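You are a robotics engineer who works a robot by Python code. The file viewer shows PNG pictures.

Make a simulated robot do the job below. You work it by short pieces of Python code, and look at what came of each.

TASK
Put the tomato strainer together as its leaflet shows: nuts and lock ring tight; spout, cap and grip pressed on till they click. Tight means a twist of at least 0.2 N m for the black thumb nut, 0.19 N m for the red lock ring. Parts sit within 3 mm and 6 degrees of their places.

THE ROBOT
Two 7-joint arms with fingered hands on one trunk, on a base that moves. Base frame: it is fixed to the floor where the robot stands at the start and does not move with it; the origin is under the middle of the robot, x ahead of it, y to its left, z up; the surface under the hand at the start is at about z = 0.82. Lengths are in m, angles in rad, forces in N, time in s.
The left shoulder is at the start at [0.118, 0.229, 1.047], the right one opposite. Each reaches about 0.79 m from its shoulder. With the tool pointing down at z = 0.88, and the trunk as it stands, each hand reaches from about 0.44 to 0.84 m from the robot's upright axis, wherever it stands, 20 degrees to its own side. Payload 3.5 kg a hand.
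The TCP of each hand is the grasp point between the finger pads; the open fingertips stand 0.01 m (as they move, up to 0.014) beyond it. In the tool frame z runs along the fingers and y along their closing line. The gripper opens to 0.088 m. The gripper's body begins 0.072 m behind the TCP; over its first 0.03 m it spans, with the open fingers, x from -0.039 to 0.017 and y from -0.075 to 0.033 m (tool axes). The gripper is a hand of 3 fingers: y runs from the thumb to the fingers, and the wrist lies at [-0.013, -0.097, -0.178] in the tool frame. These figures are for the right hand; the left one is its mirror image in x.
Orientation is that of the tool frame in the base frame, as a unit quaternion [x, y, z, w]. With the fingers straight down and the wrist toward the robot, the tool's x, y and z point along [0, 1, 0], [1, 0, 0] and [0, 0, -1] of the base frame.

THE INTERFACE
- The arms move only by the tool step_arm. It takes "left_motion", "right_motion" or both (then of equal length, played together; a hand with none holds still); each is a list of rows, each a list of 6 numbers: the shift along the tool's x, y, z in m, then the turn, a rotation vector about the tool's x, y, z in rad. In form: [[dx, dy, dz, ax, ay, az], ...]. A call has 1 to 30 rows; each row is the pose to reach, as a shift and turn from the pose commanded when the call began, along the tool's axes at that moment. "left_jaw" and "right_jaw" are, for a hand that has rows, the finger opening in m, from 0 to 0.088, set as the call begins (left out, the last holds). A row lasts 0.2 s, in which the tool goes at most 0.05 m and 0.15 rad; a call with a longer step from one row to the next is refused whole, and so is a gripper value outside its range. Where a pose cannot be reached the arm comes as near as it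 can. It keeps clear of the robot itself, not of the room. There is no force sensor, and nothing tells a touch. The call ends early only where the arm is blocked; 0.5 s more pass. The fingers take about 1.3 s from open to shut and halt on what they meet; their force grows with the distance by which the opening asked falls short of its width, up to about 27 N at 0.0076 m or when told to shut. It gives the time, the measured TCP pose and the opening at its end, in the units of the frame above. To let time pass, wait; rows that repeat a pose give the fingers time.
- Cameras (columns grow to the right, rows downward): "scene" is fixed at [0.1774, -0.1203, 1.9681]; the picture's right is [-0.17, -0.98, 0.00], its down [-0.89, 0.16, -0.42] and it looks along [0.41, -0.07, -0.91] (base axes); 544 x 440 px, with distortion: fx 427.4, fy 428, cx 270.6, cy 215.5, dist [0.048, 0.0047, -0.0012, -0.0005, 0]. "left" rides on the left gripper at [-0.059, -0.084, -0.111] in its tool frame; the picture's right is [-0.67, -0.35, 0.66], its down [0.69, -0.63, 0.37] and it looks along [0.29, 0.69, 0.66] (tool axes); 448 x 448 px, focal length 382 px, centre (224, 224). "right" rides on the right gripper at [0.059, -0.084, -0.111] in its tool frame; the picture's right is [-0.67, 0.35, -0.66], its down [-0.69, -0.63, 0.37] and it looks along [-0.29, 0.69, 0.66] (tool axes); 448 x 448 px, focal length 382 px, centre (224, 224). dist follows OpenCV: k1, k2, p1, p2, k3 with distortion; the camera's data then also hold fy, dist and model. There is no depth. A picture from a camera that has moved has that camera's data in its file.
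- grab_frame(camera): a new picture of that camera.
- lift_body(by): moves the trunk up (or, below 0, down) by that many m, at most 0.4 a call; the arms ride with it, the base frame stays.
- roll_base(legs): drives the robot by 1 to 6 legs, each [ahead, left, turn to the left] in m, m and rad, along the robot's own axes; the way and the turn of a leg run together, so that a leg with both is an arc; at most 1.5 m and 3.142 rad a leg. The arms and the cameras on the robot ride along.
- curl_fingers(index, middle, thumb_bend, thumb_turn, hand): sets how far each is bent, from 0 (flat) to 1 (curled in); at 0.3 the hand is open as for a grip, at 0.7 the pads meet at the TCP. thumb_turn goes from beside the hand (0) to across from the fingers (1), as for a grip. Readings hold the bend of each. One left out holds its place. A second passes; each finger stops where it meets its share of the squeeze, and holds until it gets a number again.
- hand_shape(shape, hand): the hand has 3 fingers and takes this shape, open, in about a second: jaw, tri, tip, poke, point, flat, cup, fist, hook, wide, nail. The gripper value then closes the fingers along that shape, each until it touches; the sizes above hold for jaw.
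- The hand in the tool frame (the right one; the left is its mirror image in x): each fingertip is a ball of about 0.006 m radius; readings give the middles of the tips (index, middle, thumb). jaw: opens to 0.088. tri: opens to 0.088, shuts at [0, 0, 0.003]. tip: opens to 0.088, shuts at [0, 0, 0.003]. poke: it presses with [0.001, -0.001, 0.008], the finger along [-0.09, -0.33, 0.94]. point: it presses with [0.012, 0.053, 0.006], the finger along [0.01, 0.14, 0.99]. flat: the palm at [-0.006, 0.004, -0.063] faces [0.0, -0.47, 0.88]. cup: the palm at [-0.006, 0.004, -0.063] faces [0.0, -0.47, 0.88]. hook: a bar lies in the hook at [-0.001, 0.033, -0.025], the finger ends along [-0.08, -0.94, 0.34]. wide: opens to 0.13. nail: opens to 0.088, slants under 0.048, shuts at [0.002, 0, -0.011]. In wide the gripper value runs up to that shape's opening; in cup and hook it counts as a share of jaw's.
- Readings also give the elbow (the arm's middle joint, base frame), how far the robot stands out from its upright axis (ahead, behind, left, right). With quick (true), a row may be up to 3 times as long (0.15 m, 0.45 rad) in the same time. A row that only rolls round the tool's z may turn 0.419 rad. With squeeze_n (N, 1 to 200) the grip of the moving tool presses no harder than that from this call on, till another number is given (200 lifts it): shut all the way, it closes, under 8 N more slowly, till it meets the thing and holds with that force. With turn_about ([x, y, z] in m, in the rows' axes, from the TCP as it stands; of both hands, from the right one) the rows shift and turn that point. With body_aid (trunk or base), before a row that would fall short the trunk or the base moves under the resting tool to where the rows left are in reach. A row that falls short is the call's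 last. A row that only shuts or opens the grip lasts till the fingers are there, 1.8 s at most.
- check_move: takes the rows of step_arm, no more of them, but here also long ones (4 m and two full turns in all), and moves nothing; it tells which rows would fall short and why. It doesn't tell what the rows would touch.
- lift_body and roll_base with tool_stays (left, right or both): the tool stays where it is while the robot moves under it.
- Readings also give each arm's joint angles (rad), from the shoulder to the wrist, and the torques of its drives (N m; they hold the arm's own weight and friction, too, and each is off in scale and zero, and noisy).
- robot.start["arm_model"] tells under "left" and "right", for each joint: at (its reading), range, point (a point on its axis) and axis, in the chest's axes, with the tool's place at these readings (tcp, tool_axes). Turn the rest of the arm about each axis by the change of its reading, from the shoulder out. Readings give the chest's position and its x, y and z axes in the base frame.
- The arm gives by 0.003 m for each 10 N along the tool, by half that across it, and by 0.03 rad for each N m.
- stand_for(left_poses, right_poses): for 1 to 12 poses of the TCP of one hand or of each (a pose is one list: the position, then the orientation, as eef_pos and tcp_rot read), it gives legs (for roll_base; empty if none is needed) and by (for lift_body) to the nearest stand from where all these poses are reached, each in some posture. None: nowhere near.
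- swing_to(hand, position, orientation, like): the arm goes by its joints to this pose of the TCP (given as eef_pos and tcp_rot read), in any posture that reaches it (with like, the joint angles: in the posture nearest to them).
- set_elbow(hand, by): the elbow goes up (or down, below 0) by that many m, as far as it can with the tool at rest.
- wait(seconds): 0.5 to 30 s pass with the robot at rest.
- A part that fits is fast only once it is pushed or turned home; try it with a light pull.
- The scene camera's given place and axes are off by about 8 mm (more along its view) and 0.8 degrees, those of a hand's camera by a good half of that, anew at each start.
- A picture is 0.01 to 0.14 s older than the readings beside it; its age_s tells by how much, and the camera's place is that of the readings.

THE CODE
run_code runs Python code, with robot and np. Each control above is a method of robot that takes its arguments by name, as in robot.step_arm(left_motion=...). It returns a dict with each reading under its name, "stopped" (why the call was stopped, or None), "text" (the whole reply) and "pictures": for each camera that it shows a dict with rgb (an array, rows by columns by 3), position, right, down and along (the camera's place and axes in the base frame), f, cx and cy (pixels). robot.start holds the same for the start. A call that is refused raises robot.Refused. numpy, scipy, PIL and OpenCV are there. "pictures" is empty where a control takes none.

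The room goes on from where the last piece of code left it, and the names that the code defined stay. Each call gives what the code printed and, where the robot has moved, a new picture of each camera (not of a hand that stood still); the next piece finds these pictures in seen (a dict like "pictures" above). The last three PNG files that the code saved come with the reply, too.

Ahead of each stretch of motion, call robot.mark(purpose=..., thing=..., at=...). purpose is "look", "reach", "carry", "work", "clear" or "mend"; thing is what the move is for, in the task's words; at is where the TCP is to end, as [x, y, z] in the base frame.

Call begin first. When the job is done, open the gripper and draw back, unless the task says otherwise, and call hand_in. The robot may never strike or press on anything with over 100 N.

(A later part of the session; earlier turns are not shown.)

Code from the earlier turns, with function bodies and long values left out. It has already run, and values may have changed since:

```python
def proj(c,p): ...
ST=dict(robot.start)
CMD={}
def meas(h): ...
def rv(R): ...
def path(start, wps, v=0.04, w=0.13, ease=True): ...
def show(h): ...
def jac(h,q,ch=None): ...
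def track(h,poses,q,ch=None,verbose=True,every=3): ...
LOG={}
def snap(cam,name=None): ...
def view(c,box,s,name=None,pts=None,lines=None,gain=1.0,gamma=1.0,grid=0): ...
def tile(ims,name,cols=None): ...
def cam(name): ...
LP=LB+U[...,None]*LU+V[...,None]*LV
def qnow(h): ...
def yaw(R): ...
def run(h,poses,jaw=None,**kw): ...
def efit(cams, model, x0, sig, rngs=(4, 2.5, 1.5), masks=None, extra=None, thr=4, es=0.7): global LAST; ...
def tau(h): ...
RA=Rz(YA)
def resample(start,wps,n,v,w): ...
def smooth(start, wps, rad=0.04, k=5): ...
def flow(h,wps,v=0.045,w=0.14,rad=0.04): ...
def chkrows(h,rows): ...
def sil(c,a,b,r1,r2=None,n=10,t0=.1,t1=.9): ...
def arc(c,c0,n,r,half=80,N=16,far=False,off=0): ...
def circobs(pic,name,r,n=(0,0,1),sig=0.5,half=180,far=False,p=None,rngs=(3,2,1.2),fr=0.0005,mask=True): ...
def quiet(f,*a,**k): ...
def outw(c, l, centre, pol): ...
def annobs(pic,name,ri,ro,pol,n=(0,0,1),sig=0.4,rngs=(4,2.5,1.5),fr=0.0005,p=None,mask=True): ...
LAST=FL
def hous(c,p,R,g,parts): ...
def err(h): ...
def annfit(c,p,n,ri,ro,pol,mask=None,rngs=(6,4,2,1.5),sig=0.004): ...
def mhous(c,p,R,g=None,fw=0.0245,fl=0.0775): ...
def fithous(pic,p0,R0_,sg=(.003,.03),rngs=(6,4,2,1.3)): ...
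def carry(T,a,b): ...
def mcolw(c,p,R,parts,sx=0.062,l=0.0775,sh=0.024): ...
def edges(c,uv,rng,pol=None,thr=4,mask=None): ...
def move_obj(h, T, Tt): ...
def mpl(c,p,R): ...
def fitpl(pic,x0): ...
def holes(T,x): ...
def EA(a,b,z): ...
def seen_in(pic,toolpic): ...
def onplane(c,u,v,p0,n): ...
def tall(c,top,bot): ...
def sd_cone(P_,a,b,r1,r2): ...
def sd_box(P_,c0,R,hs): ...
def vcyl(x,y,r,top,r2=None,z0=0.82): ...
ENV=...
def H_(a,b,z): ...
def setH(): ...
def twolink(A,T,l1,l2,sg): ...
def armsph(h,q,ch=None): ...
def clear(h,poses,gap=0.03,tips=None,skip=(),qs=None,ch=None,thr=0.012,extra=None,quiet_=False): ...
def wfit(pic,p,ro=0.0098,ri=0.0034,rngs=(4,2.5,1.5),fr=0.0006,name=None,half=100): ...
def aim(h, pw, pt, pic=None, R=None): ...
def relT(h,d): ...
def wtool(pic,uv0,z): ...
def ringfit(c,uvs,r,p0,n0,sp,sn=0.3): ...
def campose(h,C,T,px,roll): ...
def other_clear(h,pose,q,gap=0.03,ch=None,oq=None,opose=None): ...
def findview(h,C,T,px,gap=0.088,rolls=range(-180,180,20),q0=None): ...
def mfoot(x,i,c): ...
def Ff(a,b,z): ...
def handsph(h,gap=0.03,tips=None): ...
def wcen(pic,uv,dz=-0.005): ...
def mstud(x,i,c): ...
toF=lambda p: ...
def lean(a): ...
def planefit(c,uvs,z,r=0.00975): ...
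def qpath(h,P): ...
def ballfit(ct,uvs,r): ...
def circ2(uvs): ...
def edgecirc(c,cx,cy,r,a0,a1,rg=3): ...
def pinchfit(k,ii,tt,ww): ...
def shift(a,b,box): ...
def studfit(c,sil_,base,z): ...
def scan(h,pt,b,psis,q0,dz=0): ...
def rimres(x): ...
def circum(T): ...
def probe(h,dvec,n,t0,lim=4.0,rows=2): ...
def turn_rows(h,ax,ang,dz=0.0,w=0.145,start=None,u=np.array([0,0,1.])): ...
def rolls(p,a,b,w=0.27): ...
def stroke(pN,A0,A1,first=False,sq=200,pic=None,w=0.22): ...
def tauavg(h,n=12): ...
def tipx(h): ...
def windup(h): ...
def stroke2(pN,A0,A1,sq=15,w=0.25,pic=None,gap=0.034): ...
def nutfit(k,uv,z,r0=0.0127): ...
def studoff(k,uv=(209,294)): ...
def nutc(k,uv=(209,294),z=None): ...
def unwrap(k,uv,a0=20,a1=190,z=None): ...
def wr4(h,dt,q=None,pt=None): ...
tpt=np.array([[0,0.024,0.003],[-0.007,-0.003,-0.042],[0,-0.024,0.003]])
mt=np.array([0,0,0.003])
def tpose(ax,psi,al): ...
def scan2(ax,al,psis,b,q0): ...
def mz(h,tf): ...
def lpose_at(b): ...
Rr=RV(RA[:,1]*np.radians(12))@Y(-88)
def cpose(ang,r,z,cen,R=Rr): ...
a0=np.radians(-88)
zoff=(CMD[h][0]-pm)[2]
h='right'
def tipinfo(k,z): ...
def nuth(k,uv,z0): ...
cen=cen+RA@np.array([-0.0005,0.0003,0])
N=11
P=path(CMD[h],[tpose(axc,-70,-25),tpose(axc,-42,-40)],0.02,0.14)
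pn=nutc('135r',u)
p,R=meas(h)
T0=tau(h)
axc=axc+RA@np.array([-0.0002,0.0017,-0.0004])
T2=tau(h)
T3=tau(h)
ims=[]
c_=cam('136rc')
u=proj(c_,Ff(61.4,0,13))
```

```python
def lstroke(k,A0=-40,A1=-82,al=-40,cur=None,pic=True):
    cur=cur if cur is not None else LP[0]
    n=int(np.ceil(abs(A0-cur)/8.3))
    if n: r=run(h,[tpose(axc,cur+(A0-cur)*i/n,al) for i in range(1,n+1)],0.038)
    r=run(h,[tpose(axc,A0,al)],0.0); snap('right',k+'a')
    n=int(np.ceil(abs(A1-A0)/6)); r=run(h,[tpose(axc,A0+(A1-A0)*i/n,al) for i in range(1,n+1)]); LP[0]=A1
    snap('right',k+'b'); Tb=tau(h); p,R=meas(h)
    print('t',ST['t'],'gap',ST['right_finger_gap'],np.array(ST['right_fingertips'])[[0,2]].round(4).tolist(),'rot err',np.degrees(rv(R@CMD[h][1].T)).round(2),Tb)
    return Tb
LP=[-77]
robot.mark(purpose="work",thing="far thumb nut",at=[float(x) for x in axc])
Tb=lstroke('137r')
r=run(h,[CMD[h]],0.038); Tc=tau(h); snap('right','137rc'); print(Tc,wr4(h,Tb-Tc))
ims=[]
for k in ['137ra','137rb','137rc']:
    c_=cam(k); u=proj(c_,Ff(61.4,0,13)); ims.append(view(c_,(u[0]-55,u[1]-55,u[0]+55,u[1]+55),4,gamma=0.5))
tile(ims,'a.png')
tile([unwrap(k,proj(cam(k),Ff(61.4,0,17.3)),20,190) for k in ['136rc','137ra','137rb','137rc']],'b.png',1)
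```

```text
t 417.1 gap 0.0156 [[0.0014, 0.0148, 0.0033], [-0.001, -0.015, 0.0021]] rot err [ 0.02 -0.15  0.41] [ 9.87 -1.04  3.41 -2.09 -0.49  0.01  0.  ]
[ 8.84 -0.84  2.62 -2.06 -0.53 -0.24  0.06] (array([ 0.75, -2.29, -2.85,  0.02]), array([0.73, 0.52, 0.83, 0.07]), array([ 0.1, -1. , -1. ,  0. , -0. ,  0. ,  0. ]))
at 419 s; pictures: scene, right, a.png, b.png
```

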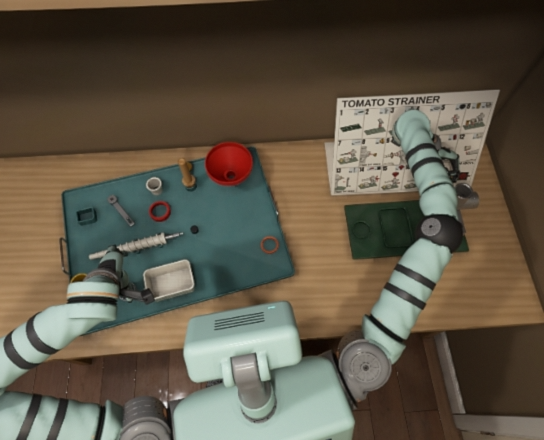

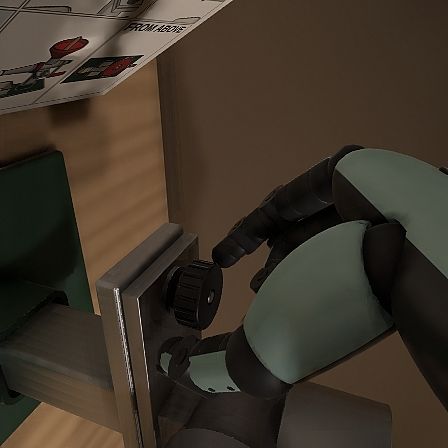

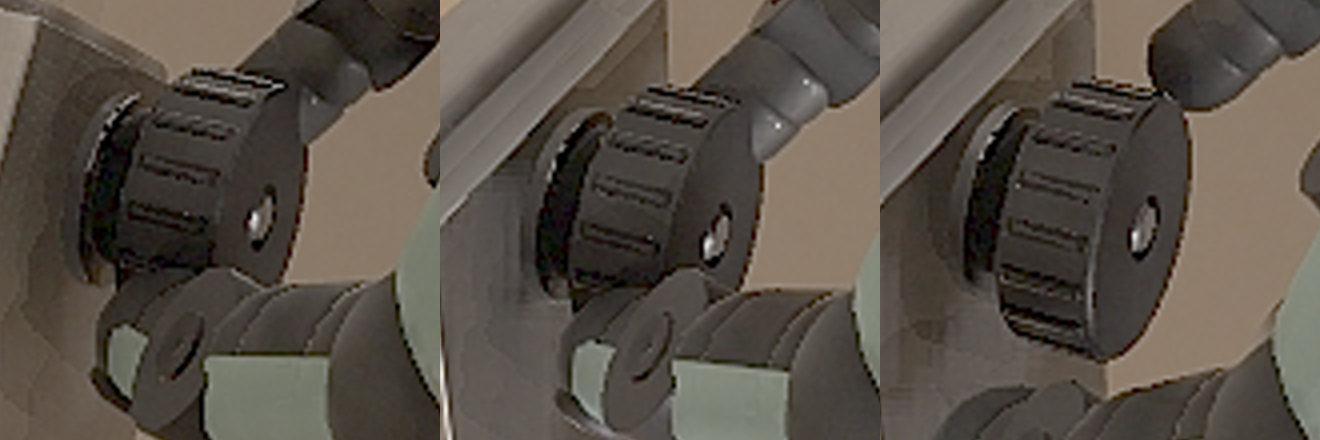

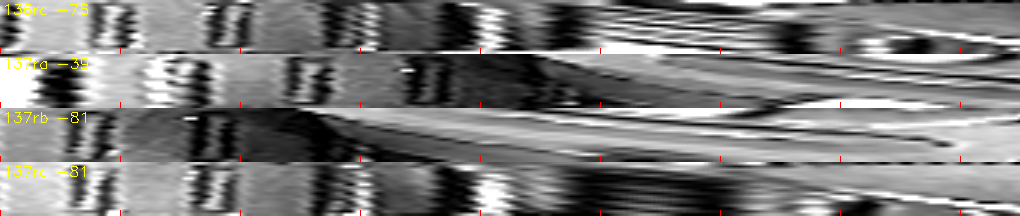

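```python
ims=[]
for k in ['135r','136rc','137rc']:
    c_=cam(k); p_=nutc(k,proj(c_,Ff(61.4,0,17.3))); u=proj(c_,p_-[0,0,0.008])
    L=[(proj(c_,arc(c_,p_-[0,0,dz],[0,0,1],r_,90,20)),col) for dz,r_,col in [(0.0173,0.009,1),(0.0157,0.009,0),(0.0157,0.007,2)]]
    ims.append(view(c_,(u[0]-32,u[1]-38,u[0]+28,u[1]+38),8,gamma=0.45))
    ims.append(view(c_,(u[0]-32,u[1]-38,u[0]+28,u[1]+38),8,gamma=0.45,lines=L))
tile(ims[0::2]+ims[1::2],'a.png',3)
print([k for k in LOG if k.endswith('r') or 'r' in k][-45:])
```

```text
['113r0', '113r1', '113r2', '114r0', '114r1', '114r2', '115r0', '116ra', '116rb', '116rc', '116rd', '116re', '117ra', '117rb', '117rc', '117rd', '118r', '119r', '120ra', '120rb', '120rc', '121r', '122r', '123r', '124r', '125r', '126r', '127r', '128r', '129r', '130r', '131r', '132r0', '132r1', '132r2', '132r3', '133r', '134r', '135r', '136ra', '136rb', '136rc', '137ra', '137rb', '137rc']
at 419 s; pictures: a.png
```

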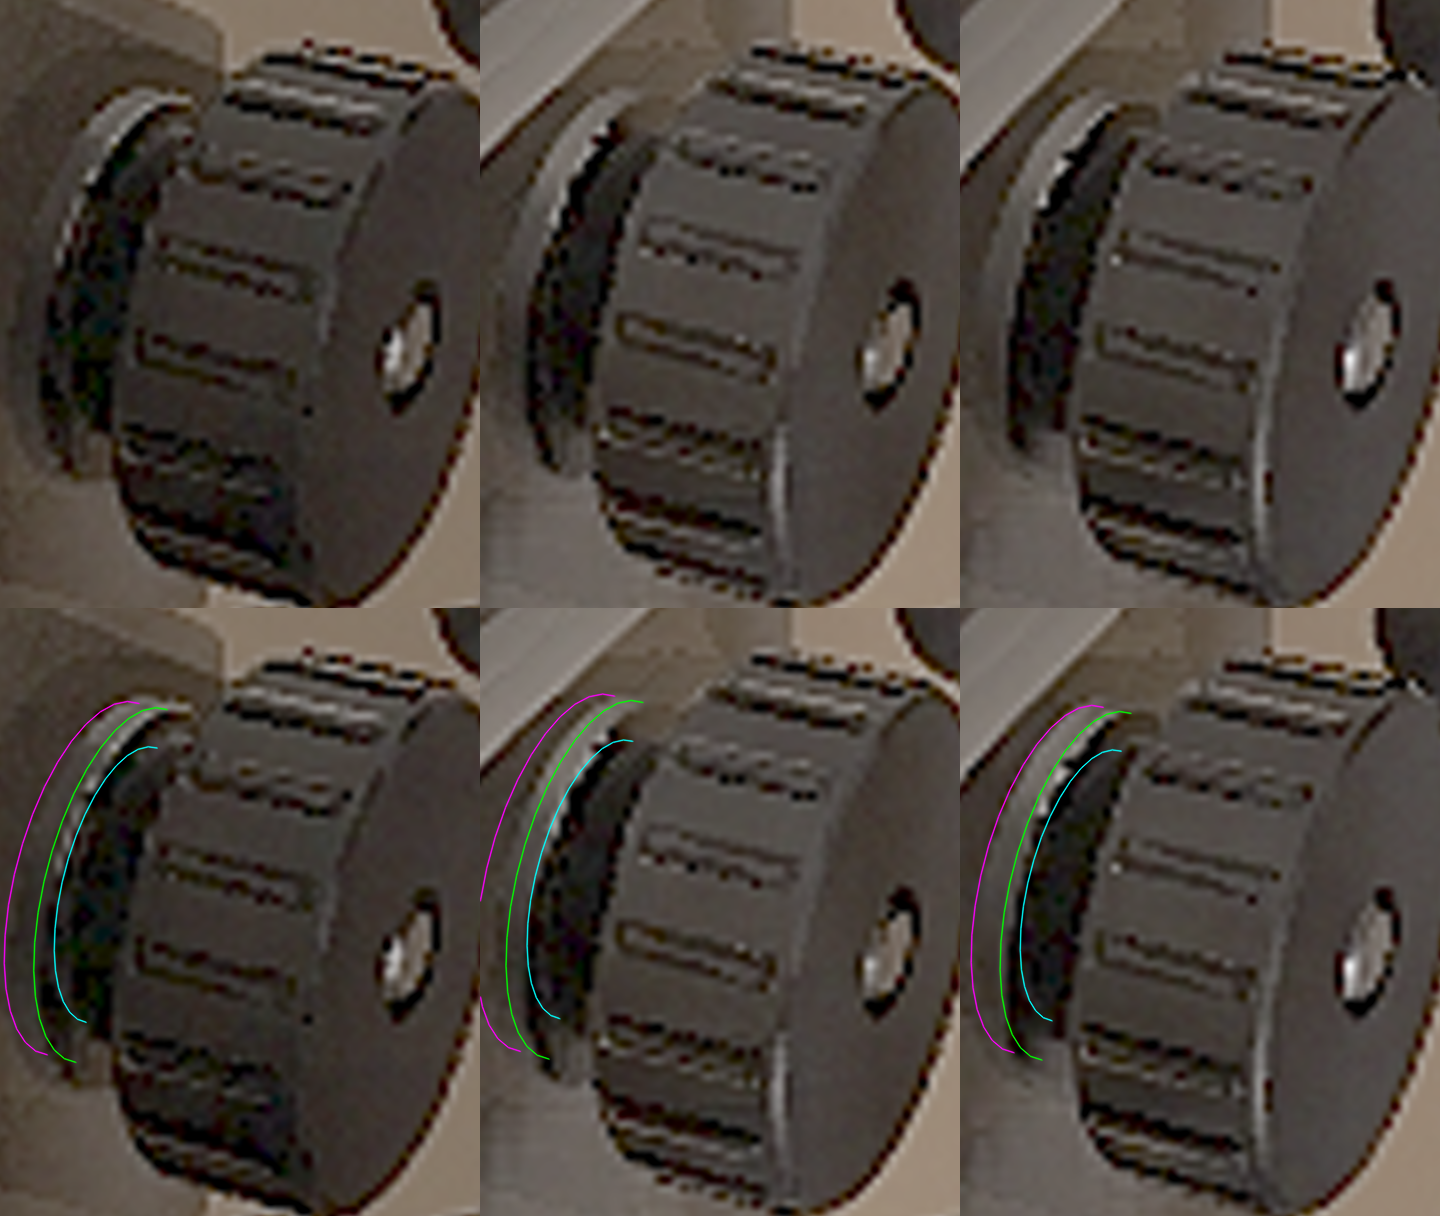

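```python
robot.mark(purpose="work",thing="far thumb nut",at=[float(x) for x in axc])
ks=[]
for i in range(3):
    k='138r%d'%i; Tb=lstroke(k); r=run(h,[CMD[h]],0.038); Tc=tau(h); snap('right',k+'c'); w=wr4(h,Tb-Tc); print(w); ks+=[k+'a',k+'b',k+'c']
    if w[0][3]>0.17: break
tile([unwrap(k,proj(cam(k),Ff(61.4,0,17.3)),20,190) for k in ['137rc']+ks],'b.png',1)
ims=[]
for k in ks[-3:]:
    c_=cam(k); u=proj(c_,Ff(61.4,0,13)); ims.append(view(c_,(u[0]-45,u[1]-45,u[0]+45,u[1]+45),5,gamma=0.5))
tile(ims,'a.png')
```

```text
t 424.3 gap 0.0119 [[0.0023, 0.012, 0.0029], [-0.0016, -0.0155, 0.0021]] rot err [-0.25 -0.28  0.64] [ 7.58  1.3   1.45 -1.49  0.61  2.07 -0.41]
(array([15.84, -6.66, -1.68,  0.06]), array([0.73, 0.52, 0.82, 0.07]), array([-0.6, -0.3,  0.3,  0.3, -0.3,  0.2, -0. ]))
t 431.0 gap 0.0159 [[0.0007, 0.0147, 0.0031], [-0.0046, -0.0156, 0.0018]] rot err [-0.42 -0.51  0.47] [ 9.01 -2.76  3.36 -1.56  0.3   1.01  0.18]
(array([ 1.58, -5.69, -0.98,  0.37]), array([0.73, 0.52, 0.82, 0.07]), array([ 1.5,  1.8,  0.3,  0.2,  0.5, -0.3,  0.2]))
at 432 s; pictures: scene, b.png, a.png
```

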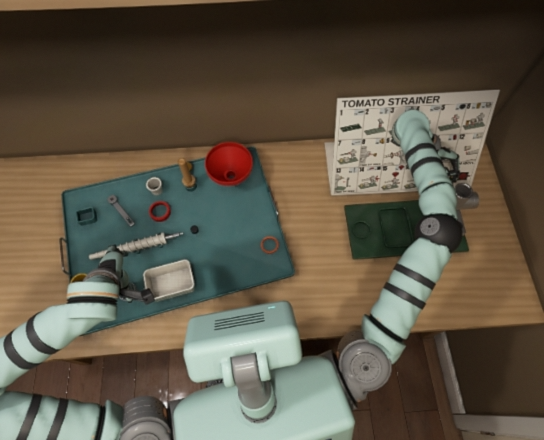

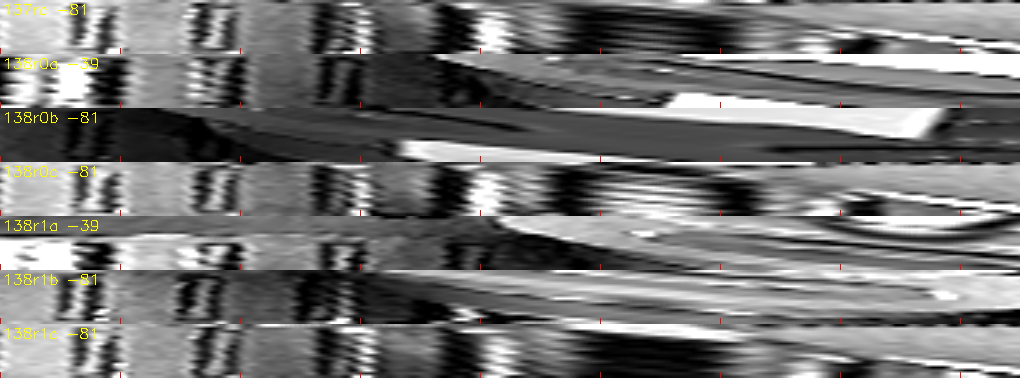

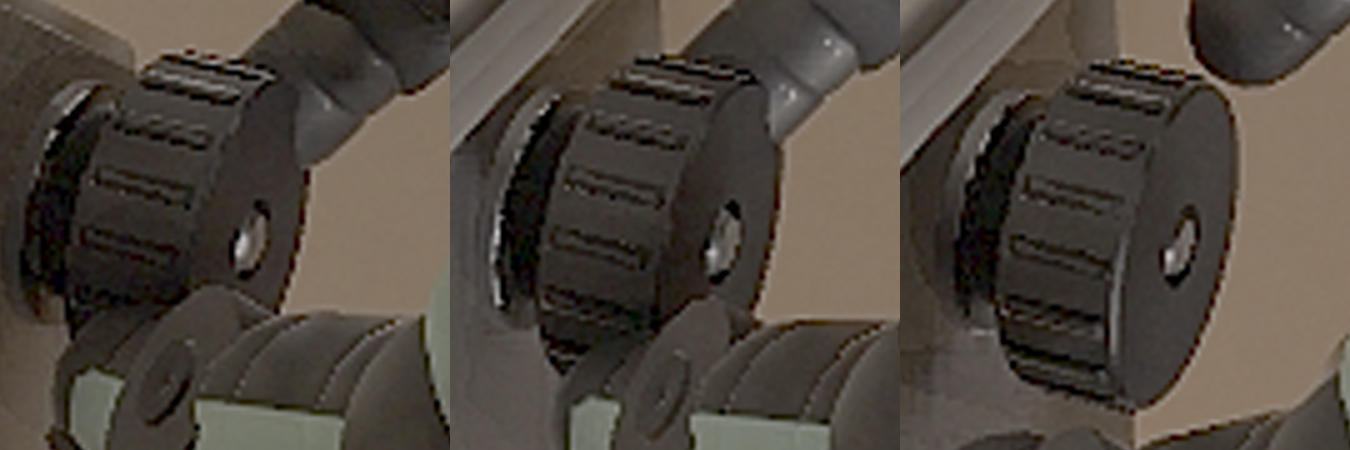

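```python
sc=snap('scene','138s')
for box in [(338,195,375,265),(375,200,415,260),(345,235,420,265)]:
    print(shift('132s','138s',box))
for k in ['136rc','137rc','138r0c','138r1c']:
    c_=cam(k); p_=nutc(k,proj(c_,Ff(61.4,0,17.3))); print(k,toF(p_).round(1),proj(c_,p_).round(1))
print(shift('137rc','138r1c',(90,230,170,400)),shift('137rc','138r1c',(10,10,150,110)),shift('137rc','138r1c',(5,140,80,300)))
```

```text
(array([-0.02,  0.11]), 0.998)
(array([-22.58,   1.64]), 0.89)
(array([-12.63,   0.99]), 0.679)
136rc [64.   2.8 17.3] [210.4 299.3]
137rc [60.9 -1.1 17.3] [210.7 296.6]
138r0c [62.7  0.5 17.3] [210.2 294.7]
138r1c [60.  -1.2 17.3] [210.8 297.6]
(array([0.6 , 1.21]), 0.982) (array([-2.49,  2.14]), 0.975) (array([-1.2 ,  2.27]), 0.997)
at 432 s; pictures: none, as the robot has not moved
```

```python
robot.mark(purpose="work",thing="far thumb nut",at=[float(x) for x in axc])
k='139r'; Tb=lstroke(k,A0=-53,A1=-80); r=run(h,[CMD[h]],0.038); Tc=tau(h); snap('right',k+'c'); w=wr4(h,Tb-Tc); print(w)
tile([unwrap(k,proj(cam(k),Ff(61.4,0,17.3)),20,190) for k in ['138r1c','139ra','139rb','139rc']],'b.png',1)
```

```text
t 437.0 gap 0.0159 [[0.0008, 0.0122, 0.0016], [-0.005, -0.0173, 0.0026]] rot err [-0.25 -0.46  0.61] [ 8.95 -3.01  3.25 -1.35  0.45  0.92 -0.07]
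(array([ 3.46, -5.91, -0.38,  0.03]), array([0.71, 0.52, 0.81, 0.07]), array([ 0.7,  2.1,  1.2,  1.1, -0.1, -0.1,  0.2]))
at 438 s; pictures: scene, b.png
```

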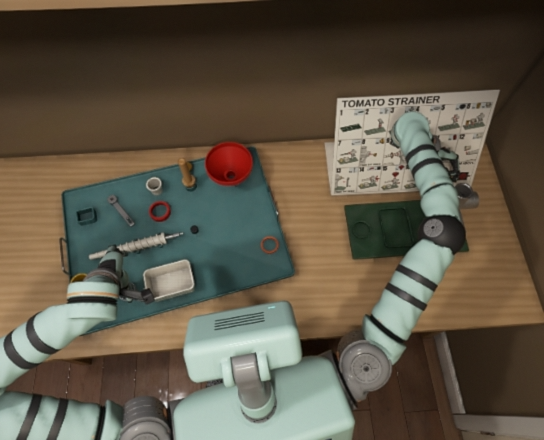

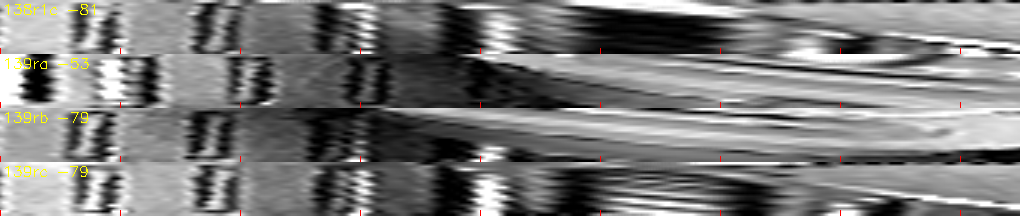

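```python
def nutfree(k,g):
    c_=cam(k); p_=nutc(k,proj(c_,g))
    def m(x,i,c):
        t=x; v=np.array(c['position'])-t; v[2]=0; v/=np.linalg.norm(v); s=np.cross([0,0,1.],v)
        return [arc(c,t,[0,0,1],0.01282,75,24,far=True),arc(c,t,[0,0,1],0.0124,60,16),arc(c,t,[0,0,1],0.00335,175,20)]
    x=quiet(efit,[c_],m,p_,[.004,.004,.004],rngs=(3,2,1.5),thr=2); return x
for k,g in [('119r',Ff(-62,0,17.3)),('121r',Ff(-62,0,17.3)),('135r',Ff(61.4,0,17.3)),('136rc',Ff(61.4,0,17.3)),('137rc',Ff(61.4,0,17.3)),('138r1c',Ff(61.4,0,17.3)),('139rc',Ff(61.4,0,17.3))]:
    x=nutfree(k,g); p,R=LOG[k]['tool']; xz=nutc(k,proj(cam(k),g)); d=(p+R@mt-x)*1000; ps=yaw(R); yv=R[:,1]; xv=np.cross([0,0,1.],yv)
    print(k,'free',toF(x).round(1),'fixed',toF(xz).round(1),'pinch-nut (xh,y,z)',np.array([d@xv,d@yv,d[2]]).round(1),'lean',np.degrees(np.arcsin(R[2,0])).round(0))
for k in ['117rb','117rc','117rd','120ra','120rb','120rc','136rb','137rb','138r0b','138r1a','138r1b','139ra','139rb']: print(k,(LOG[k]['tips'][[0,2]]*1000).round(1).tolist())
tile([view(cam(k),(150,220,290,380),3,gamma=0.5) for k in ['120ra','120rb','120rc','139ra','139rb','139rc']],'a.png',3)
```

```text
119r free [-65.8   0.2  20.3] fixed [-63.   -0.3  17.3] pinch-nut (xh,y,z) [ 1.8  2.5 -7.7] lean 50.0
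121r free [-64.1   2.3  19.8] fixed [-62.2   0.7  17.3] pinch-nut (xh,y,z) [ 1.5  3.2 -6.6] lean 50.0
135r free [62.1  1.7 17.3] fixed [62.   1.5 17.3] pinch-nut (xh,y,z) [-1.6  1.5 -3.1] lean -40.0
136rc free [62.4  0.5 16.4] fixed [64.   2.8 17.3] pinch-nut (xh,y,z) [-0.5  1.  -3.5] lean -40.0
137rc free [60.9 -1.  17.3] fixed [60.9 -1.1 17.3] pinch-nut (xh,y,z) [-0.1 -0.6 -2.9] lean -40.0
138r1c free [60.3 -0.8 17.5] fixed [60.  -1.2 17.3] pinch-nut (xh,y,z) [ 1.1 -0.9 -2.7] lean -40.0
139rc free [60.9  0.4 17.5] fixed [60.6 -0.1 17.3] pinch-nut (xh,y,z) [-1.9  0.7 -3.2] lean -40.0
117rb [[5.1, 12.7, 3.0], [-4.7, -16.9, 1.5]]
117rc [[9.9, 11.5, 3.1], [-5.4, -15.2, 1.7]]
117rd [[6.0, 15.2, 4.1], [-1.5, -14.4, 1.8]]
120ra [[0.2, 14.4, 3.0], [0.0, -14.1, 2.2]]
120rb [[1.9, 16.0, 3.1], [-2.7, -14.2, 1.7]]
120rc [[1.1, 15.6, 3.3], [-3.7, -14.2, 0.7]]
136rb [[0.8, 14.7, 4.2], [-0.1, -15.1, 1.5]]
137rb [[1.4, 14.8, 3.3], [-1.0, -15.0, 2.1]]
138r0b [[2.3, 12.0, 2.9], [-1.6, -15.5, 2.1]]
138r1a [[0.5, 15.4, 3.1], [-0.4, -14.5, 1.8]]
138r1b [[0.7, 14.7, 3.1], [-4.6, -15.6, 1.8]]
139ra [[-0.1, 14.6, 3.1], [1.5, -15.8, 1.7]]
139rb [[0.8, 12.2, 1.6], [-5.0, -17.3, 2.6]]
at 438 s; pictures: a.png
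```

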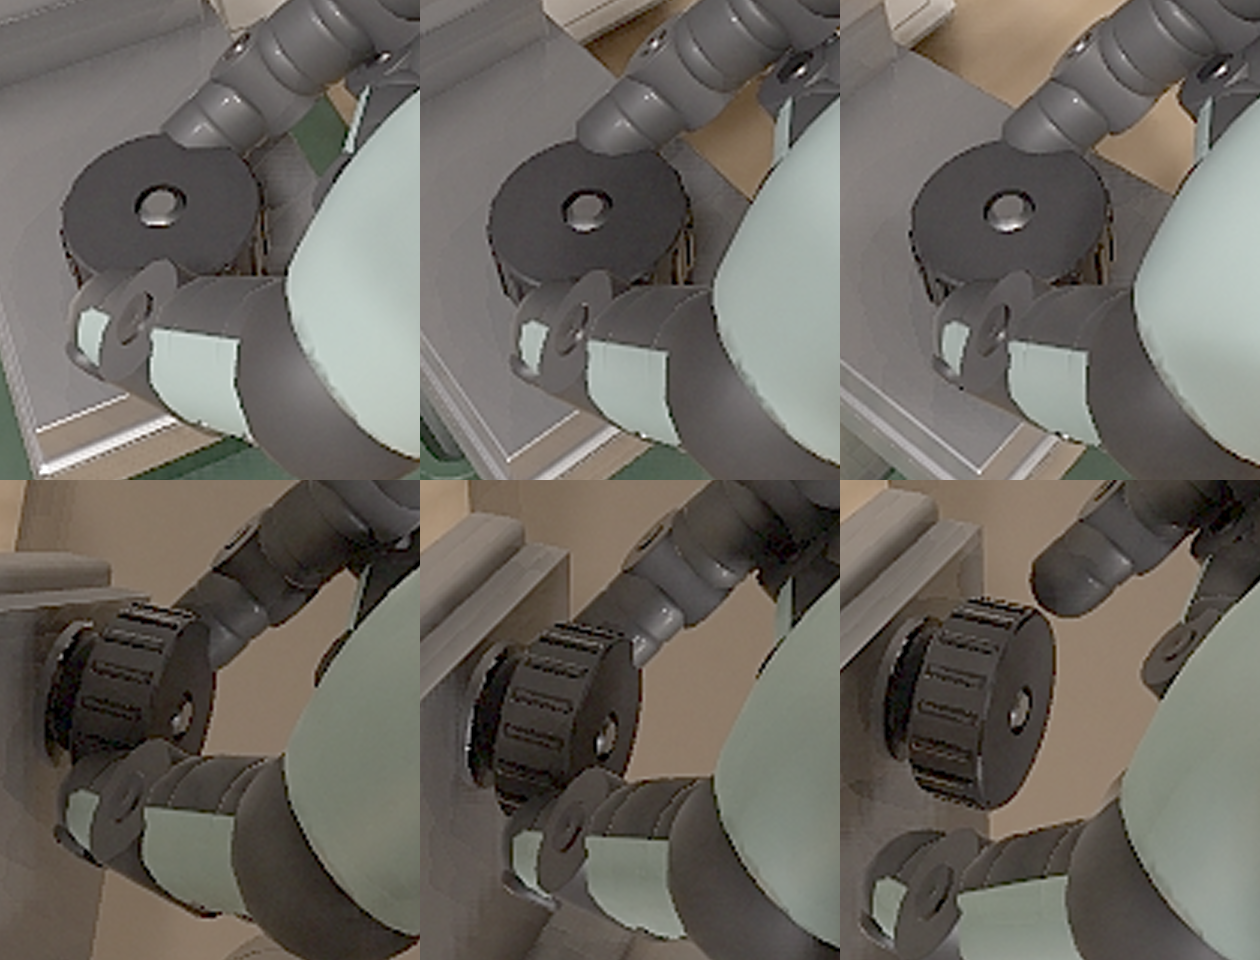

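```python
axc=axc+np.array([0,0,-0.002])
robot.mark(purpose="work",thing="far thumb nut",at=[float(x) for x in axc])
r=run(h,[tpose(axc,-80+8*i,-40-i*1.0) for i in range(1,5)],0.038); snap('right','140ro'); To=tau(h)
r=run(h,[tpose(axc,-48,-44)],0.0); snap('right','140ra'); Ta=tau(h)
r=run(h,[tpose(axc,-48-7.5*i,-44) for i in range(1,5)]); snap('right','140rb'); Tb=tau(h); LP[0]=-78
for k in ['140ra','140rb']: print(k,(LOG[k]['tips'][[0,2]]*1000).round(1).tolist())
r=run(h,[CMD[h]],0.038); Tc=tau(h); snap('right','140rc'); print(Ta-To,Tb-Tc,wr4(h,Tb-Tc))
print(np.degrees(rv(LOG['140rb']['tool'][1]@LOG['140rc']['tool'][1].T)))
tile([unwrap(k,proj(cam(k),Ff(61.4,0,17.3)),20,190) for k in ['139rc','140ro','140ra','140rb','140rc']],'b.png',1)
tile([view(cam(k),(150,220,290,380),3,gamma=0.5) for k in ['140ra','140rb','140rc']],'a.png',3)
```

```text
140ra [[-0.2, 15.1, 3.1], [1.4, -15.2, 2.3]]
140rb [[0.0, 13.2, 1.9], [-4.3, -15.8, 1.9]]
[ 0.53  0.12 -0.05 -0.21 -0.37 -0.17 -0.07] [ 0.86 -0.09  0.74  0.03  0.65  1.05 -0.03] (array([ 3.11, -5.03, -2.14,  0.21]), array([0.71, 0.54, 0.78, 0.08]), array([-0.1, -1.1, -0.9,  1.2, -0.5,  0.2,  0.2]))
[-0.0834 -0.0087  0.4022]
at 444 s; pictures: scene, right, b.png, a.png
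```

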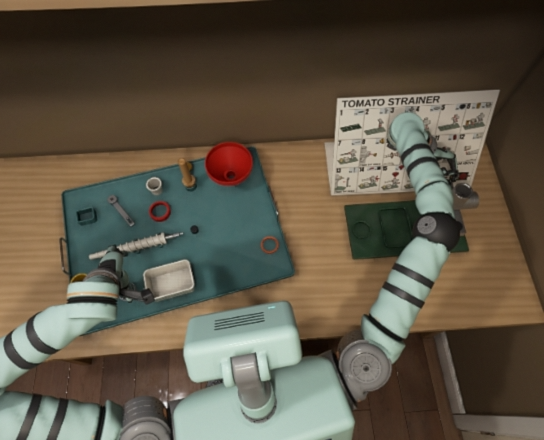

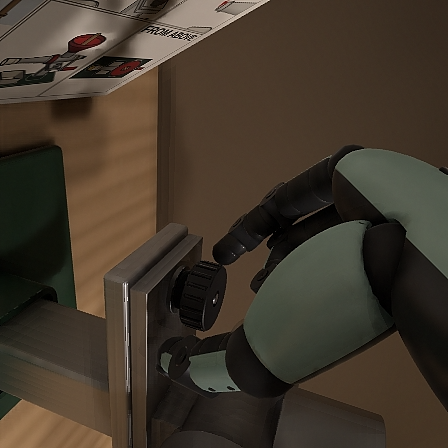

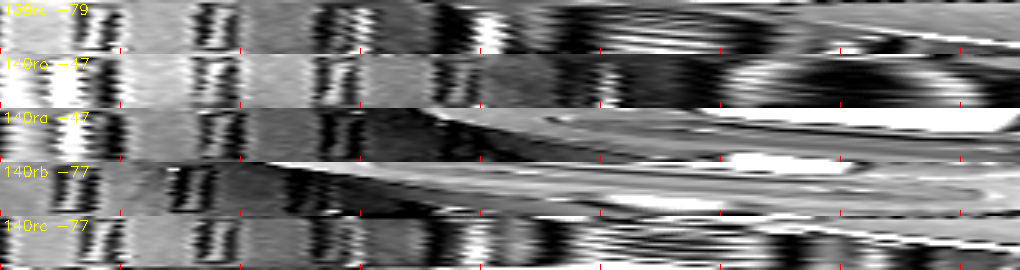

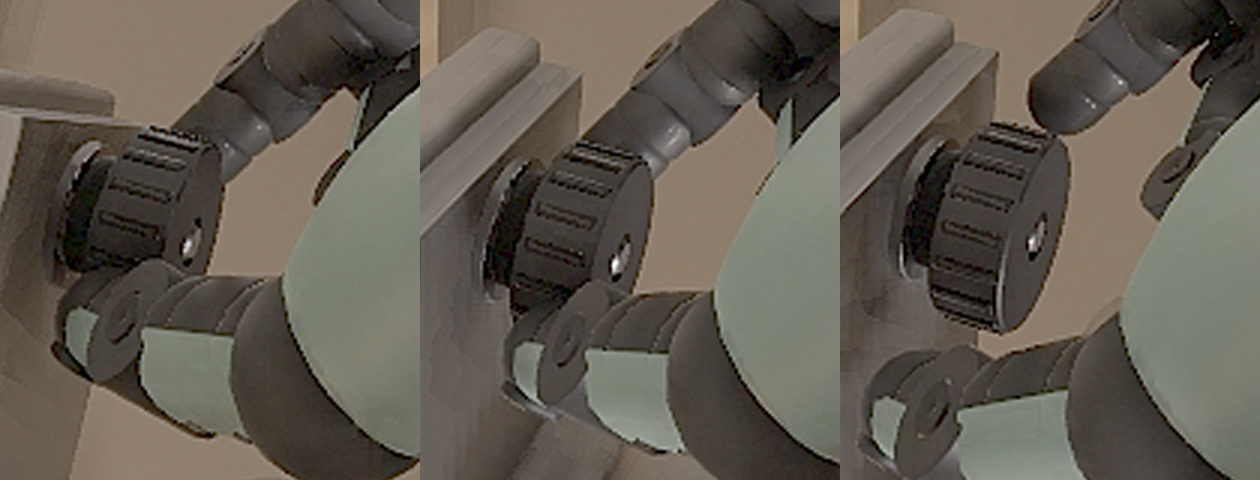

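```python
tile([unwrap(k,proj(cam(k),Ff(-62,0,17.3)),-20,190) for k in ['116ra','116re','117ra','117rb','117rc','117rd','118r','119r','120ra','120rb','120rc','121r']],'a.png',1)
def rel6(a,b):
    pa,Ra=LOG[a]['tool']; pb,Rb=LOG[b]['tool']; return ((pa-pb)*1000).round(1),np.degrees(rv(Ra@Rb.T)).round(2)
for a,b in [('120rc','121r'),('136rb','136rc'),('137rb','137rc'),('138r0b','138r0c'),('138r1b','138r1c'),('139rb','139rc'),('140rb','140rc')]: print(a,rel6(a,b))
p_,R_,J,_=jac(h,qnow(h)); print(J.T.round(3))
```

```text
120rc (array([-0.7,  1.9,  0.6]), array([0.06, 0.01, 0.41]))
136rb (array([-0.1, -0.2, -0.2]), array([-0.12, -0.01, -0.32]))
137rb (array([ 0. , -0.6,  0.7]), array([-0.18, -0.01,  0.19]))
138r0b (array([ 4.5, -1.4, -0.4]), array([-0.2 , -0.12,  0.44]))
138r1b (array([ 0.7, -1.1, -1.2]), array([-0.09, -0.07,  0.41]))
139rb (array([ 2.4, -1.6, -1.1]), array([-0.2 , -0.49,  0.34]))
140rb (array([ 1.4, -0.9, -0.8]), array([-0.08, -0.01,  0.4 ]))
[[ 0.157  0.128  0.326  0.184 -0.941  0.282]
 [-0.302 -0.326 -0.068  0.405 -0.189 -0.894]
 [ 0.194  0.208  0.051  0.611 -0.672  0.419]
 [ 0.004  0.176 -0.152  0.193  0.639  0.745]
 [-0.018  0.156 -0.126  0.977 -0.052 -0.208]
 [-0.101  0.13  -0.049  0.304 -0.117 -0.945]
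 [ 0.027 -0.005 -0.014 -0.414 -0.706 -0.575]]
at 444 s; pictures: a.png
```

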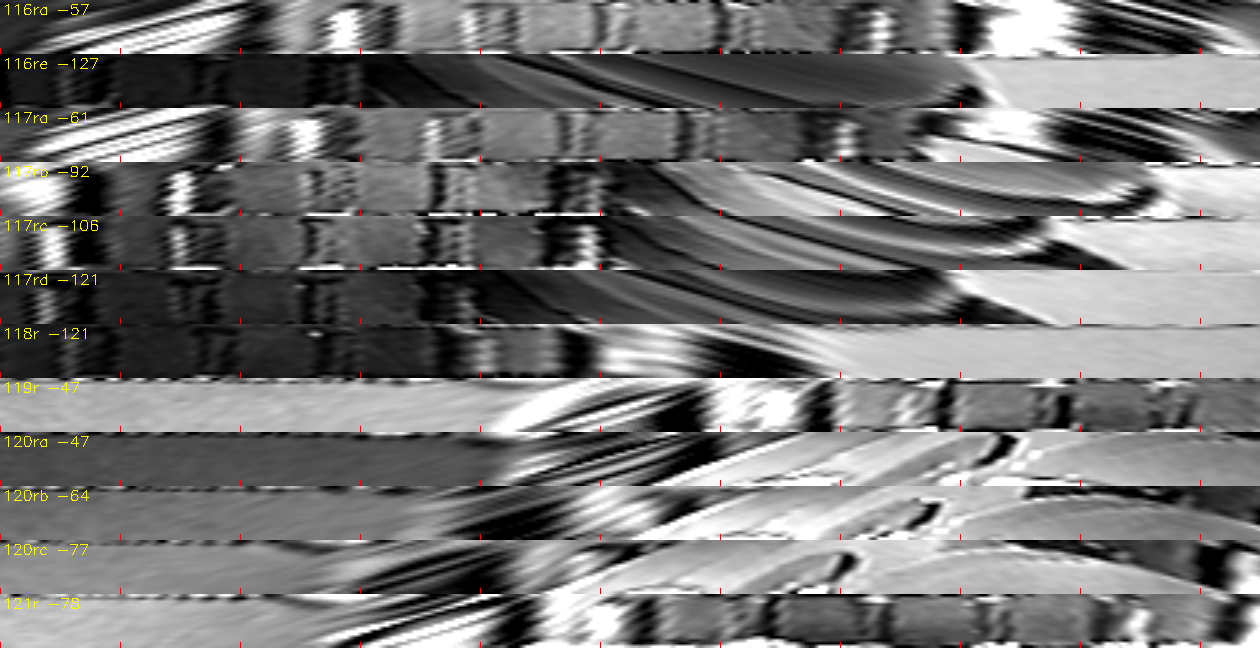

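```python
robot.mark(purpose="work",thing="far thumb nut",at=[float(x) for x in axc])
AL=-48
print(chkrows(h,[tpose(axc,a,AL) for a in (-70,-60,-50,-47,-60,-75)]))
r=run(h,[tpose(axc,-78+7.75*i,-44-i) for i in range(1,5)],0.036)
res=[]
for j,A in enumerate((-47,-61)):
    r=run(h,[tpose(axc,A,AL)],0.0)
    r=run(h,[tpose(axc,A-7,AL),tpose(axc,A-14,AL)]); k='141r%d'%j; snap('right',k+'b'); Tb=tau(h); q_=qnow(h)
    r=run(h,[CMD[h]],0.036); Tc=tau(h); snap('right',k+'c'); res.append((Tb-Tc,q_))
    print(k,(LOG[k+'b']['tips'][[0,2]]*1000).round(1).tolist(),Tb-Tc,wr4(h,Tb-Tc),rel6(k+'b',k+'c'))
LP[0]=-75
tile([unwrap(k,proj(cam(k),Ff(61.4,0,17.3)),20,190) for k in ['140rc','141r0b','141r0c','141r1b','141r1c']],'b.png',1)
```

```text
right 6 rows: every row is in reach
True
141r0 [[0.1, 13.9, 3.6], [-2.2, -15.8, 1.3]] [0.6  0.18 0.17 0.04 0.42 0.53 0.05] (array([ 1.41, -2.25, -0.4 ,  0.17]), array([0.66, 0.57, 0.72, 0.08]), array([-0.9, -0.7, -0.1,  0.7, -0.5,  0.3,  0.1])) (array([ 0. , -0.5, -0.3]), array([0., 0., 0.]))
141r1 [[0.1, 14.0, 3.4], [-1.3, -15.7, 1.3]] [1.03 0.42 0.72 0.5  0.53 0.7  0.13] (array([ 0.56, -3.23, -0.37,  0.28]), array([0.72, 0.56, 0.76, 0.08]), array([-1.3, -2.1, -0.9, -0.7, -0.2,  0.2, -0.2])) (array([ 1.2, -0.9,  2. ]), array([ 0.01, -0.15,  0.25]))
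at 453 s; pictures: scene, right, b.png
```

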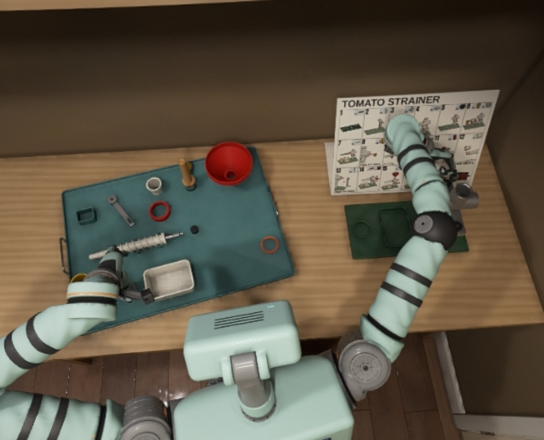

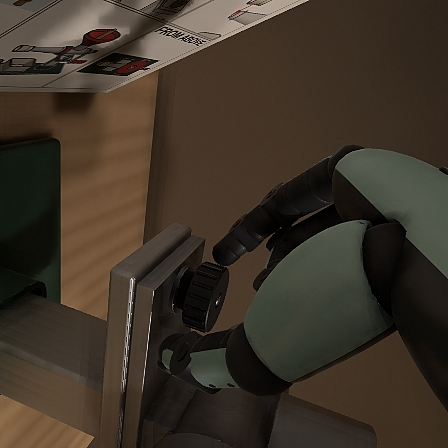

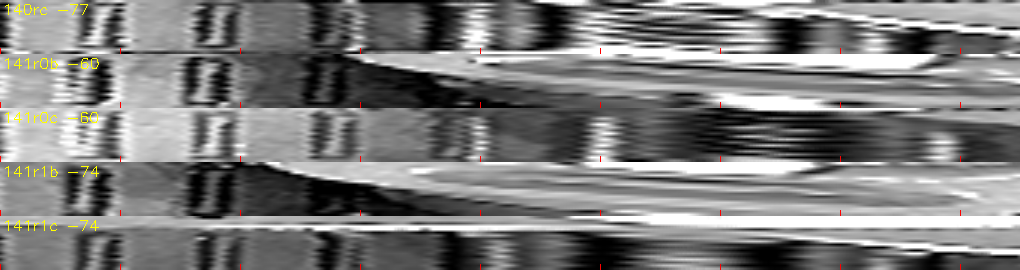

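```python
robot.mark(purpose="work",thing="far thumb nut",at=[float(x) for x in axc])
AL=-48
r=run(h,[tpose(axc,-75+7.5*i,AL) for i in range(1,5)],0.036)
r=run(h,[tpose(axc,-45,AL)],0.0)
r=run(h,[tpose(axc,-60,AL),tpose(axc,-75,AL)],quick=True); k='142r'; snap('right',k+'b'); Tb=tau(h); print(ST['t'])
r=run(h,[CMD[h]],0.036); Tc=tau(h); snap('right',k+'c')
print(k,(LOG[k+'b']['tips'][[0,2]]*1000).round(1).tolist(),Tb-Tc,wr4(h,Tb-Tc),rel6(k+'b',k+'c'))
tile([unwrap(k,proj(cam(k),Ff(61.4,0,17.3)),20,190) for k in ['140rc','141r1c','142rb','142rc']],'b.png',1)
tile([view(cam(k),(150,220,290,380),3,gamma=0.5) for k in ['141r1c','142rb','142rc']],'a.png',3)
```

```text
456.4
142r [[1.3, 13.9, 3.9], [-4.1, -16.3, 2.5]] [-0.27  0.47  0.39  0.07  0.85  1.18 -0.1 ] (array([ 4.64, -4.62, -0.28,  0.14]), array([0.71, 0.56, 0.76, 0.08]), array([ 0.4, -0.9, -1.2,  2. , -0.6,  0.2,  0.5])) (array([ 0.5, -1.3, -1.6]), array([-0.16, -0.02,  0.2 ]))
at 458 s; pictures: scene, b.png, a.png
```

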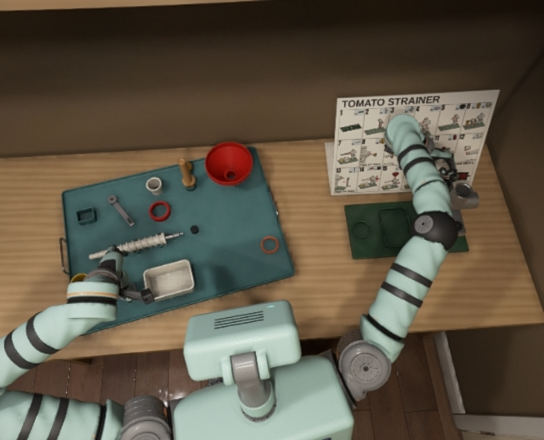

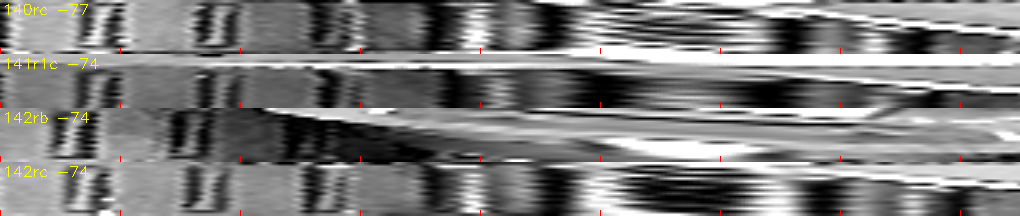

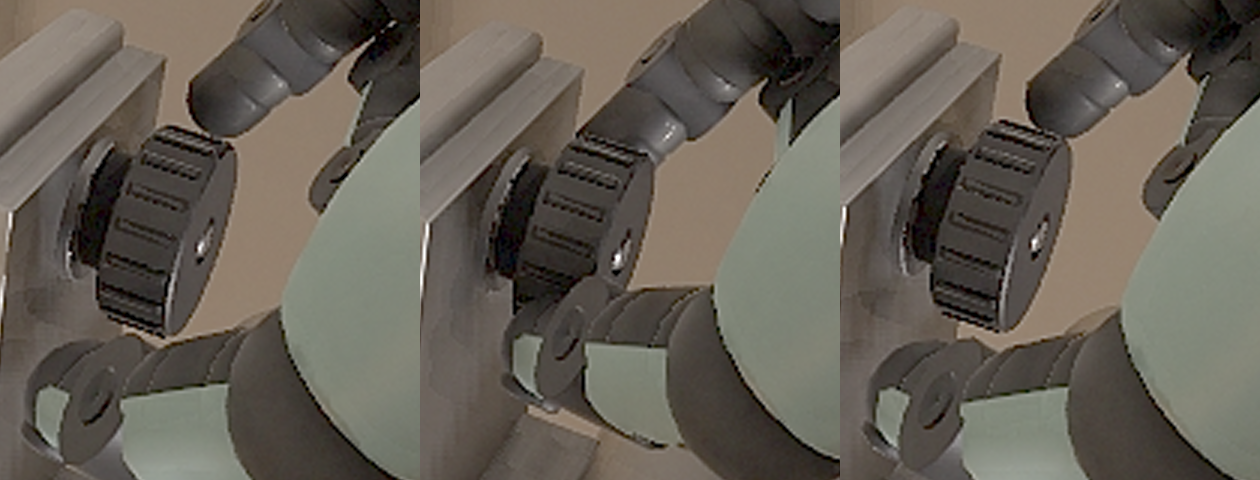

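```python
D={'138r1':np.array([0.17,-1.9,0.74,0.5,0.83,1.25,0.12]),'140':np.array([0.86,-0.09,0.74,0.03,0.65,1.05,-0.03]),'141a':res[0][0],'141b':res[1][0],'142':Tb-Tc,'139':np.array([8.95,-3.01,3.25,-1.35,0.45,0.92,-0.07])-np.array([8.84,-0.84,2.62,-2.06,-0.53,-0.24,0.06])}
p_,R_,J,_=jac(h,qnow(h)); yv=R_[:,1]; xv=np.cross([0,0,1.],yv); sg=np.array([.6,.6,.35,.35,.08,.08,.06])
off_=R_@mt
def fit5(dt):
    B=np.zeros((6,5)); B[:3,:3]=np.eye(3); B[3:,:3]=np.array([np.cross(off_,e) for e in np.eye(3)]).T; B[3:,3]=xv; B[5,4]=1
    A=-J.T@B/sg[:,None]; x=np.linalg.lstsq(A,dt/sg,rcond=None)[0]; return x.round(2),np.sqrt(np.diag(np.linalg.inv(A.T@A))).round(2)
for k,d in D.items(): print(k,fit5(d))
print('mean',fit5(np.mean([D[k] for k in ('138r1','140','142','139')],0)))
for al in (-55,-62,-70):
  for psi in (-35,-45,-55,-65,-75):
    ps=tpose(axc,psi,al); P=path(CMD[h],[ps],0.02,0.1); qs,es=track(h,P,qnow(h),verbose=False)
    o=clear(h,[ps],0.036,tips=tpt,qs=qs[-1:],quiet_=True)
    print(al,psi,'err %.4f'%es.max(),qs[-1].round(2),[(float(a[0]),a[1],a[3]) for a in o[:3]])
```

```text
138r1 (array([ 2.39, -6.59, -0.99,  0.18,  0.24]), array([1.26, 1.1 , 1.  , 0.23, 0.21]))
140 (array([ 1.51, -3.72, -2.79, -0.33,  0.49]), array([1.26, 1.1 , 1.  , 0.23, 0.21]))
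141a (array([ 0.  , -1.25, -0.66, -0.24,  0.37]), array([1.26, 1.1 , 1.  , 0.23, 0.21]))
141b (array([ 0.03, -2.8 , -0.59, -0.1 ,  0.37]), array([1.26, 1.1 , 1.  , 0.23, 0.21]))
142 (array([ 2.66, -2.92, -1.28, -0.43,  0.5 ]), array([1.26, 1.1 , 1.  , 0.23, 0.21]))
139 (array([ 3.21, -6.78, -0.92,  0.02, -0.01]), array([1.26, 1.1 , 1.  , 0.23, 0.21]))
mean (array([ 2.44, -5.  , -1.49, -0.14,  0.31]), array([1.26, 1.1 , 1.  , 0.23, 0.21]))
-55 -35 err 0.0026 [ 2.62  1.62 -2.55  1.67 -2.83  1.96 -2.98] [(4.5, 'plate', 'thumbtip'), (10.1, 'collar', 'thumbtip'), (14.3, 'barrel', 'thumbtip')]
-55 -45 err 0.0001 [ 2.55  1.5  -2.55  1.53 -2.71  2.03 -2.96] [(4.5, 'plate', 'thumbtip'), (14.8, 'collar', 'thumbtip'), (18.6, 'barrel', 'thumbtip')]
-55 -55 err 0.0000 [ 2.46  1.39 -2.55  1.36 -2.6   2.1  -2.95] [(4.5, 'plate', 'thumbtip'), (18.5, 'collar', 'thumbtip'), (21.2, 'barrel', 'thumbtip')]
-55 -65 err 0.0017 [ 2.37  1.3  -2.55  1.17 -2.51  2.17 -2.98] [(4.5, 'plate', 'thumbtip'), (20.9, 'collar', 'thumbtip'), (24.2, 'barrel', 'thumbtip')]
-55 -75 err 0.0138 [ 2.29  1.24 -2.55  1.02 -2.46  2.25 -2.98] [(4.5, 'plate', 'thumbtip'), (23.9, 'collar', 'thumbtip'), (24.6, 'leaflet', 'cam')]
-62 -35 err 0.0107 [ 2.53  1.53 -2.55  1.64 -2.84  1.99 -2.98] [(4.5, 'plate', 'thumbtip'), (11.3, 'collar', 'thumbtip'), (15.4, 'barrel', 'thumbtip')]
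-62 -45 err 0.0057 [ 2.48  1.44 -2.55  1.51 -2.77  2.08 -2.98] [(4.5, 'plate', 'thumbtip'), (15.5, 'collar', 'thumbtip'), (18.6, 'barrel', 'thumbtip')]
-62 -55 err 0.0092 [ 2.4   1.34 -2.55  1.35 -2.66  2.14 -2.98] [(4.5, 'plate', 'thumbtip'), (18.7, 'collar', 'thumbtip'), (21.2, 'barrel', 'thumbtip')]
-62 -65 err 0.0188 [ 2.32  1.27 -2.55  1.19 -2.57  2.2  -2.98] [(4.5, 'plate', 'thumbtip'), (20.9, 'collar', 'thumbtip'), (24.2, 'barrel', 'thumbtip')]
-62 -75 err 0.0327 [ 2.26  1.23 -2.55  1.06 -2.52  2.28 -2.98] [(4.5, 'plate', 'thumbtip'), (15.6, 'leaflet', 'cam'), (23.9, 'collar', 'thumbtip')]
-70 -35 err 0.0248 [ 2.43  1.43 -2.55  1.57 -2.84  2.01 -2.98] [(4.5, 'plate', 'thumbtip'), (12.6, 'collar', 'thumbtip'), (16.5, 'barrel', 'thumbtip')]
-70 -45 err 0.0199 [ 2.39  1.38 -2.55  1.5  -2.83  2.13 -2.98] [(4.5, 'plate', 'thumbtip'), (16.2, 'collar', 'thumbtip'), (18.6, 'barrel', 'thumbtip')]
-70 -55 err 0.0270 [ 2.32  1.3  -2.55  1.35 -2.72  2.18 -2.98] [(4.5, 'plate', 'thumbtip'), (18.7, 'collar', 'thumbtip'), (21.2, 'barrel', 'thumbtip')]
-70 -65 err 0.0392 [ 2.26  1.25 -2.55  1.21 -2.64  2.23 -2.98] [(4.5, 'plate', 'thumbtip'), (20.9, 'collar', 'thumbtip'), (23.5, 'leaflet', 'wrist')]
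-70 -75 err 0.0549 [ 2.21  1.21 -2.55  1.1  -2.58  2.3  -2.98] [(-1.3, 'leaflet', 'wrist'), (4.5, 'plate', 'thumbtip'), (23.9, 'collar', 'thumbtip')]
at 458 s; pictures: none, as the robot has not moved
```

```python
ENV['nutF']=('c',tuple(Ff(62,0,2)),tuple(Ff(62,0,17.5)),0.0135,0.0135)
print(list(LOG.keys()))
tile([view(cam(k),(0,0,448,448),1.6,gamma=0.8) for k in ['94l','122l','122r','123r']],'a.png',2)
view(cam('138s'),(50,130,310,335),4.5,'b.png',gamma=0.8,grid=20);
```

```text
['0l', '0r', '0s', '1r', '1l', '1s', 'v0', '2s', 'v1', '3s', 'v2', '4s', '5r', '6r', '6l', '6s', '7r', '8r', '9r', '9l', '10r', '10l', '10s', '11r', '12r', '13r', '14r', '15r', '15l', '15s', '16r', '16s', '16l', '17r', '18r', '19r', '20r', '20s', '21r', '22r', '23r', '24r', '25r', '26r', '27s', '27l', '27r', '28r', '29r', '30r', '31r', '32r', '33r', '34r', '35r', '36r', '37r', '38r', '39r', '40r', '41r', '42r', '43r', '44r', '45r', '46r', '47r', '48r', '49r', '50r', '50s', '51r', '51s', '52r', '52s', '53r', '54r', '55r', '56r', '57r', '58r', '59r', '60r', '61r', '62r', '63r', '64r', '64s', '65r', '66r', '66s', '67r', '68r', '69r', '70r', '71r', '72r', '73r', '75r', '76r', '77r', '78r', '79s', '80r', '81r', '82r', '83r', '84r', '85r', '85s', '86r', '87r', '88r', '89r', '90r', '91r', '92r', '93r', '94r', '94l', '94s', '95r', '95s', '95l', '96r', '97r', '98r', '99r', '100r', '101r', '102r', '103ra', '104ra', '105ra', '106ra', '106rb', '106rc', '107r', '108ra', '109ra', '109rb', '109rc', '110ra', '110rb', '111r0', '111r1', '111r2', '111r3', '112r0', '112r1', '112r2', '112r3', '112l', '113r0', '113r1', '113r2', '114r0', '114r1', '114r2', '115r0', '116ra', '116rb', '116rc', '116rd', '116re', '117ra', '117rb', '117rc', '117rd', '118r', '119r', '120ra', '120rb', '120rc', '121r', '122r', '122l', '122s',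 '123r', '124r', '125r', '126r', '127r', '128r', '129r', '130r', '131r', '132r0', '132r1', '132r2', '132r3', '132s', '133r', '134r', '135r', '136ra', '136rb', '136rc', '137ra', '137rb', '137rc', '138r0a', '138r0b', '138r0c', '138r1a', '138r1b', '138r1c', '138s', '139ra', '139rb', '139rc', '140ro', '140ra', '140rb', '140rc', '141r0b', '141r0c', '141r1b', '141r1c', '142rb', '142rc']
at 458 s; pictures: a.png, b.png
```

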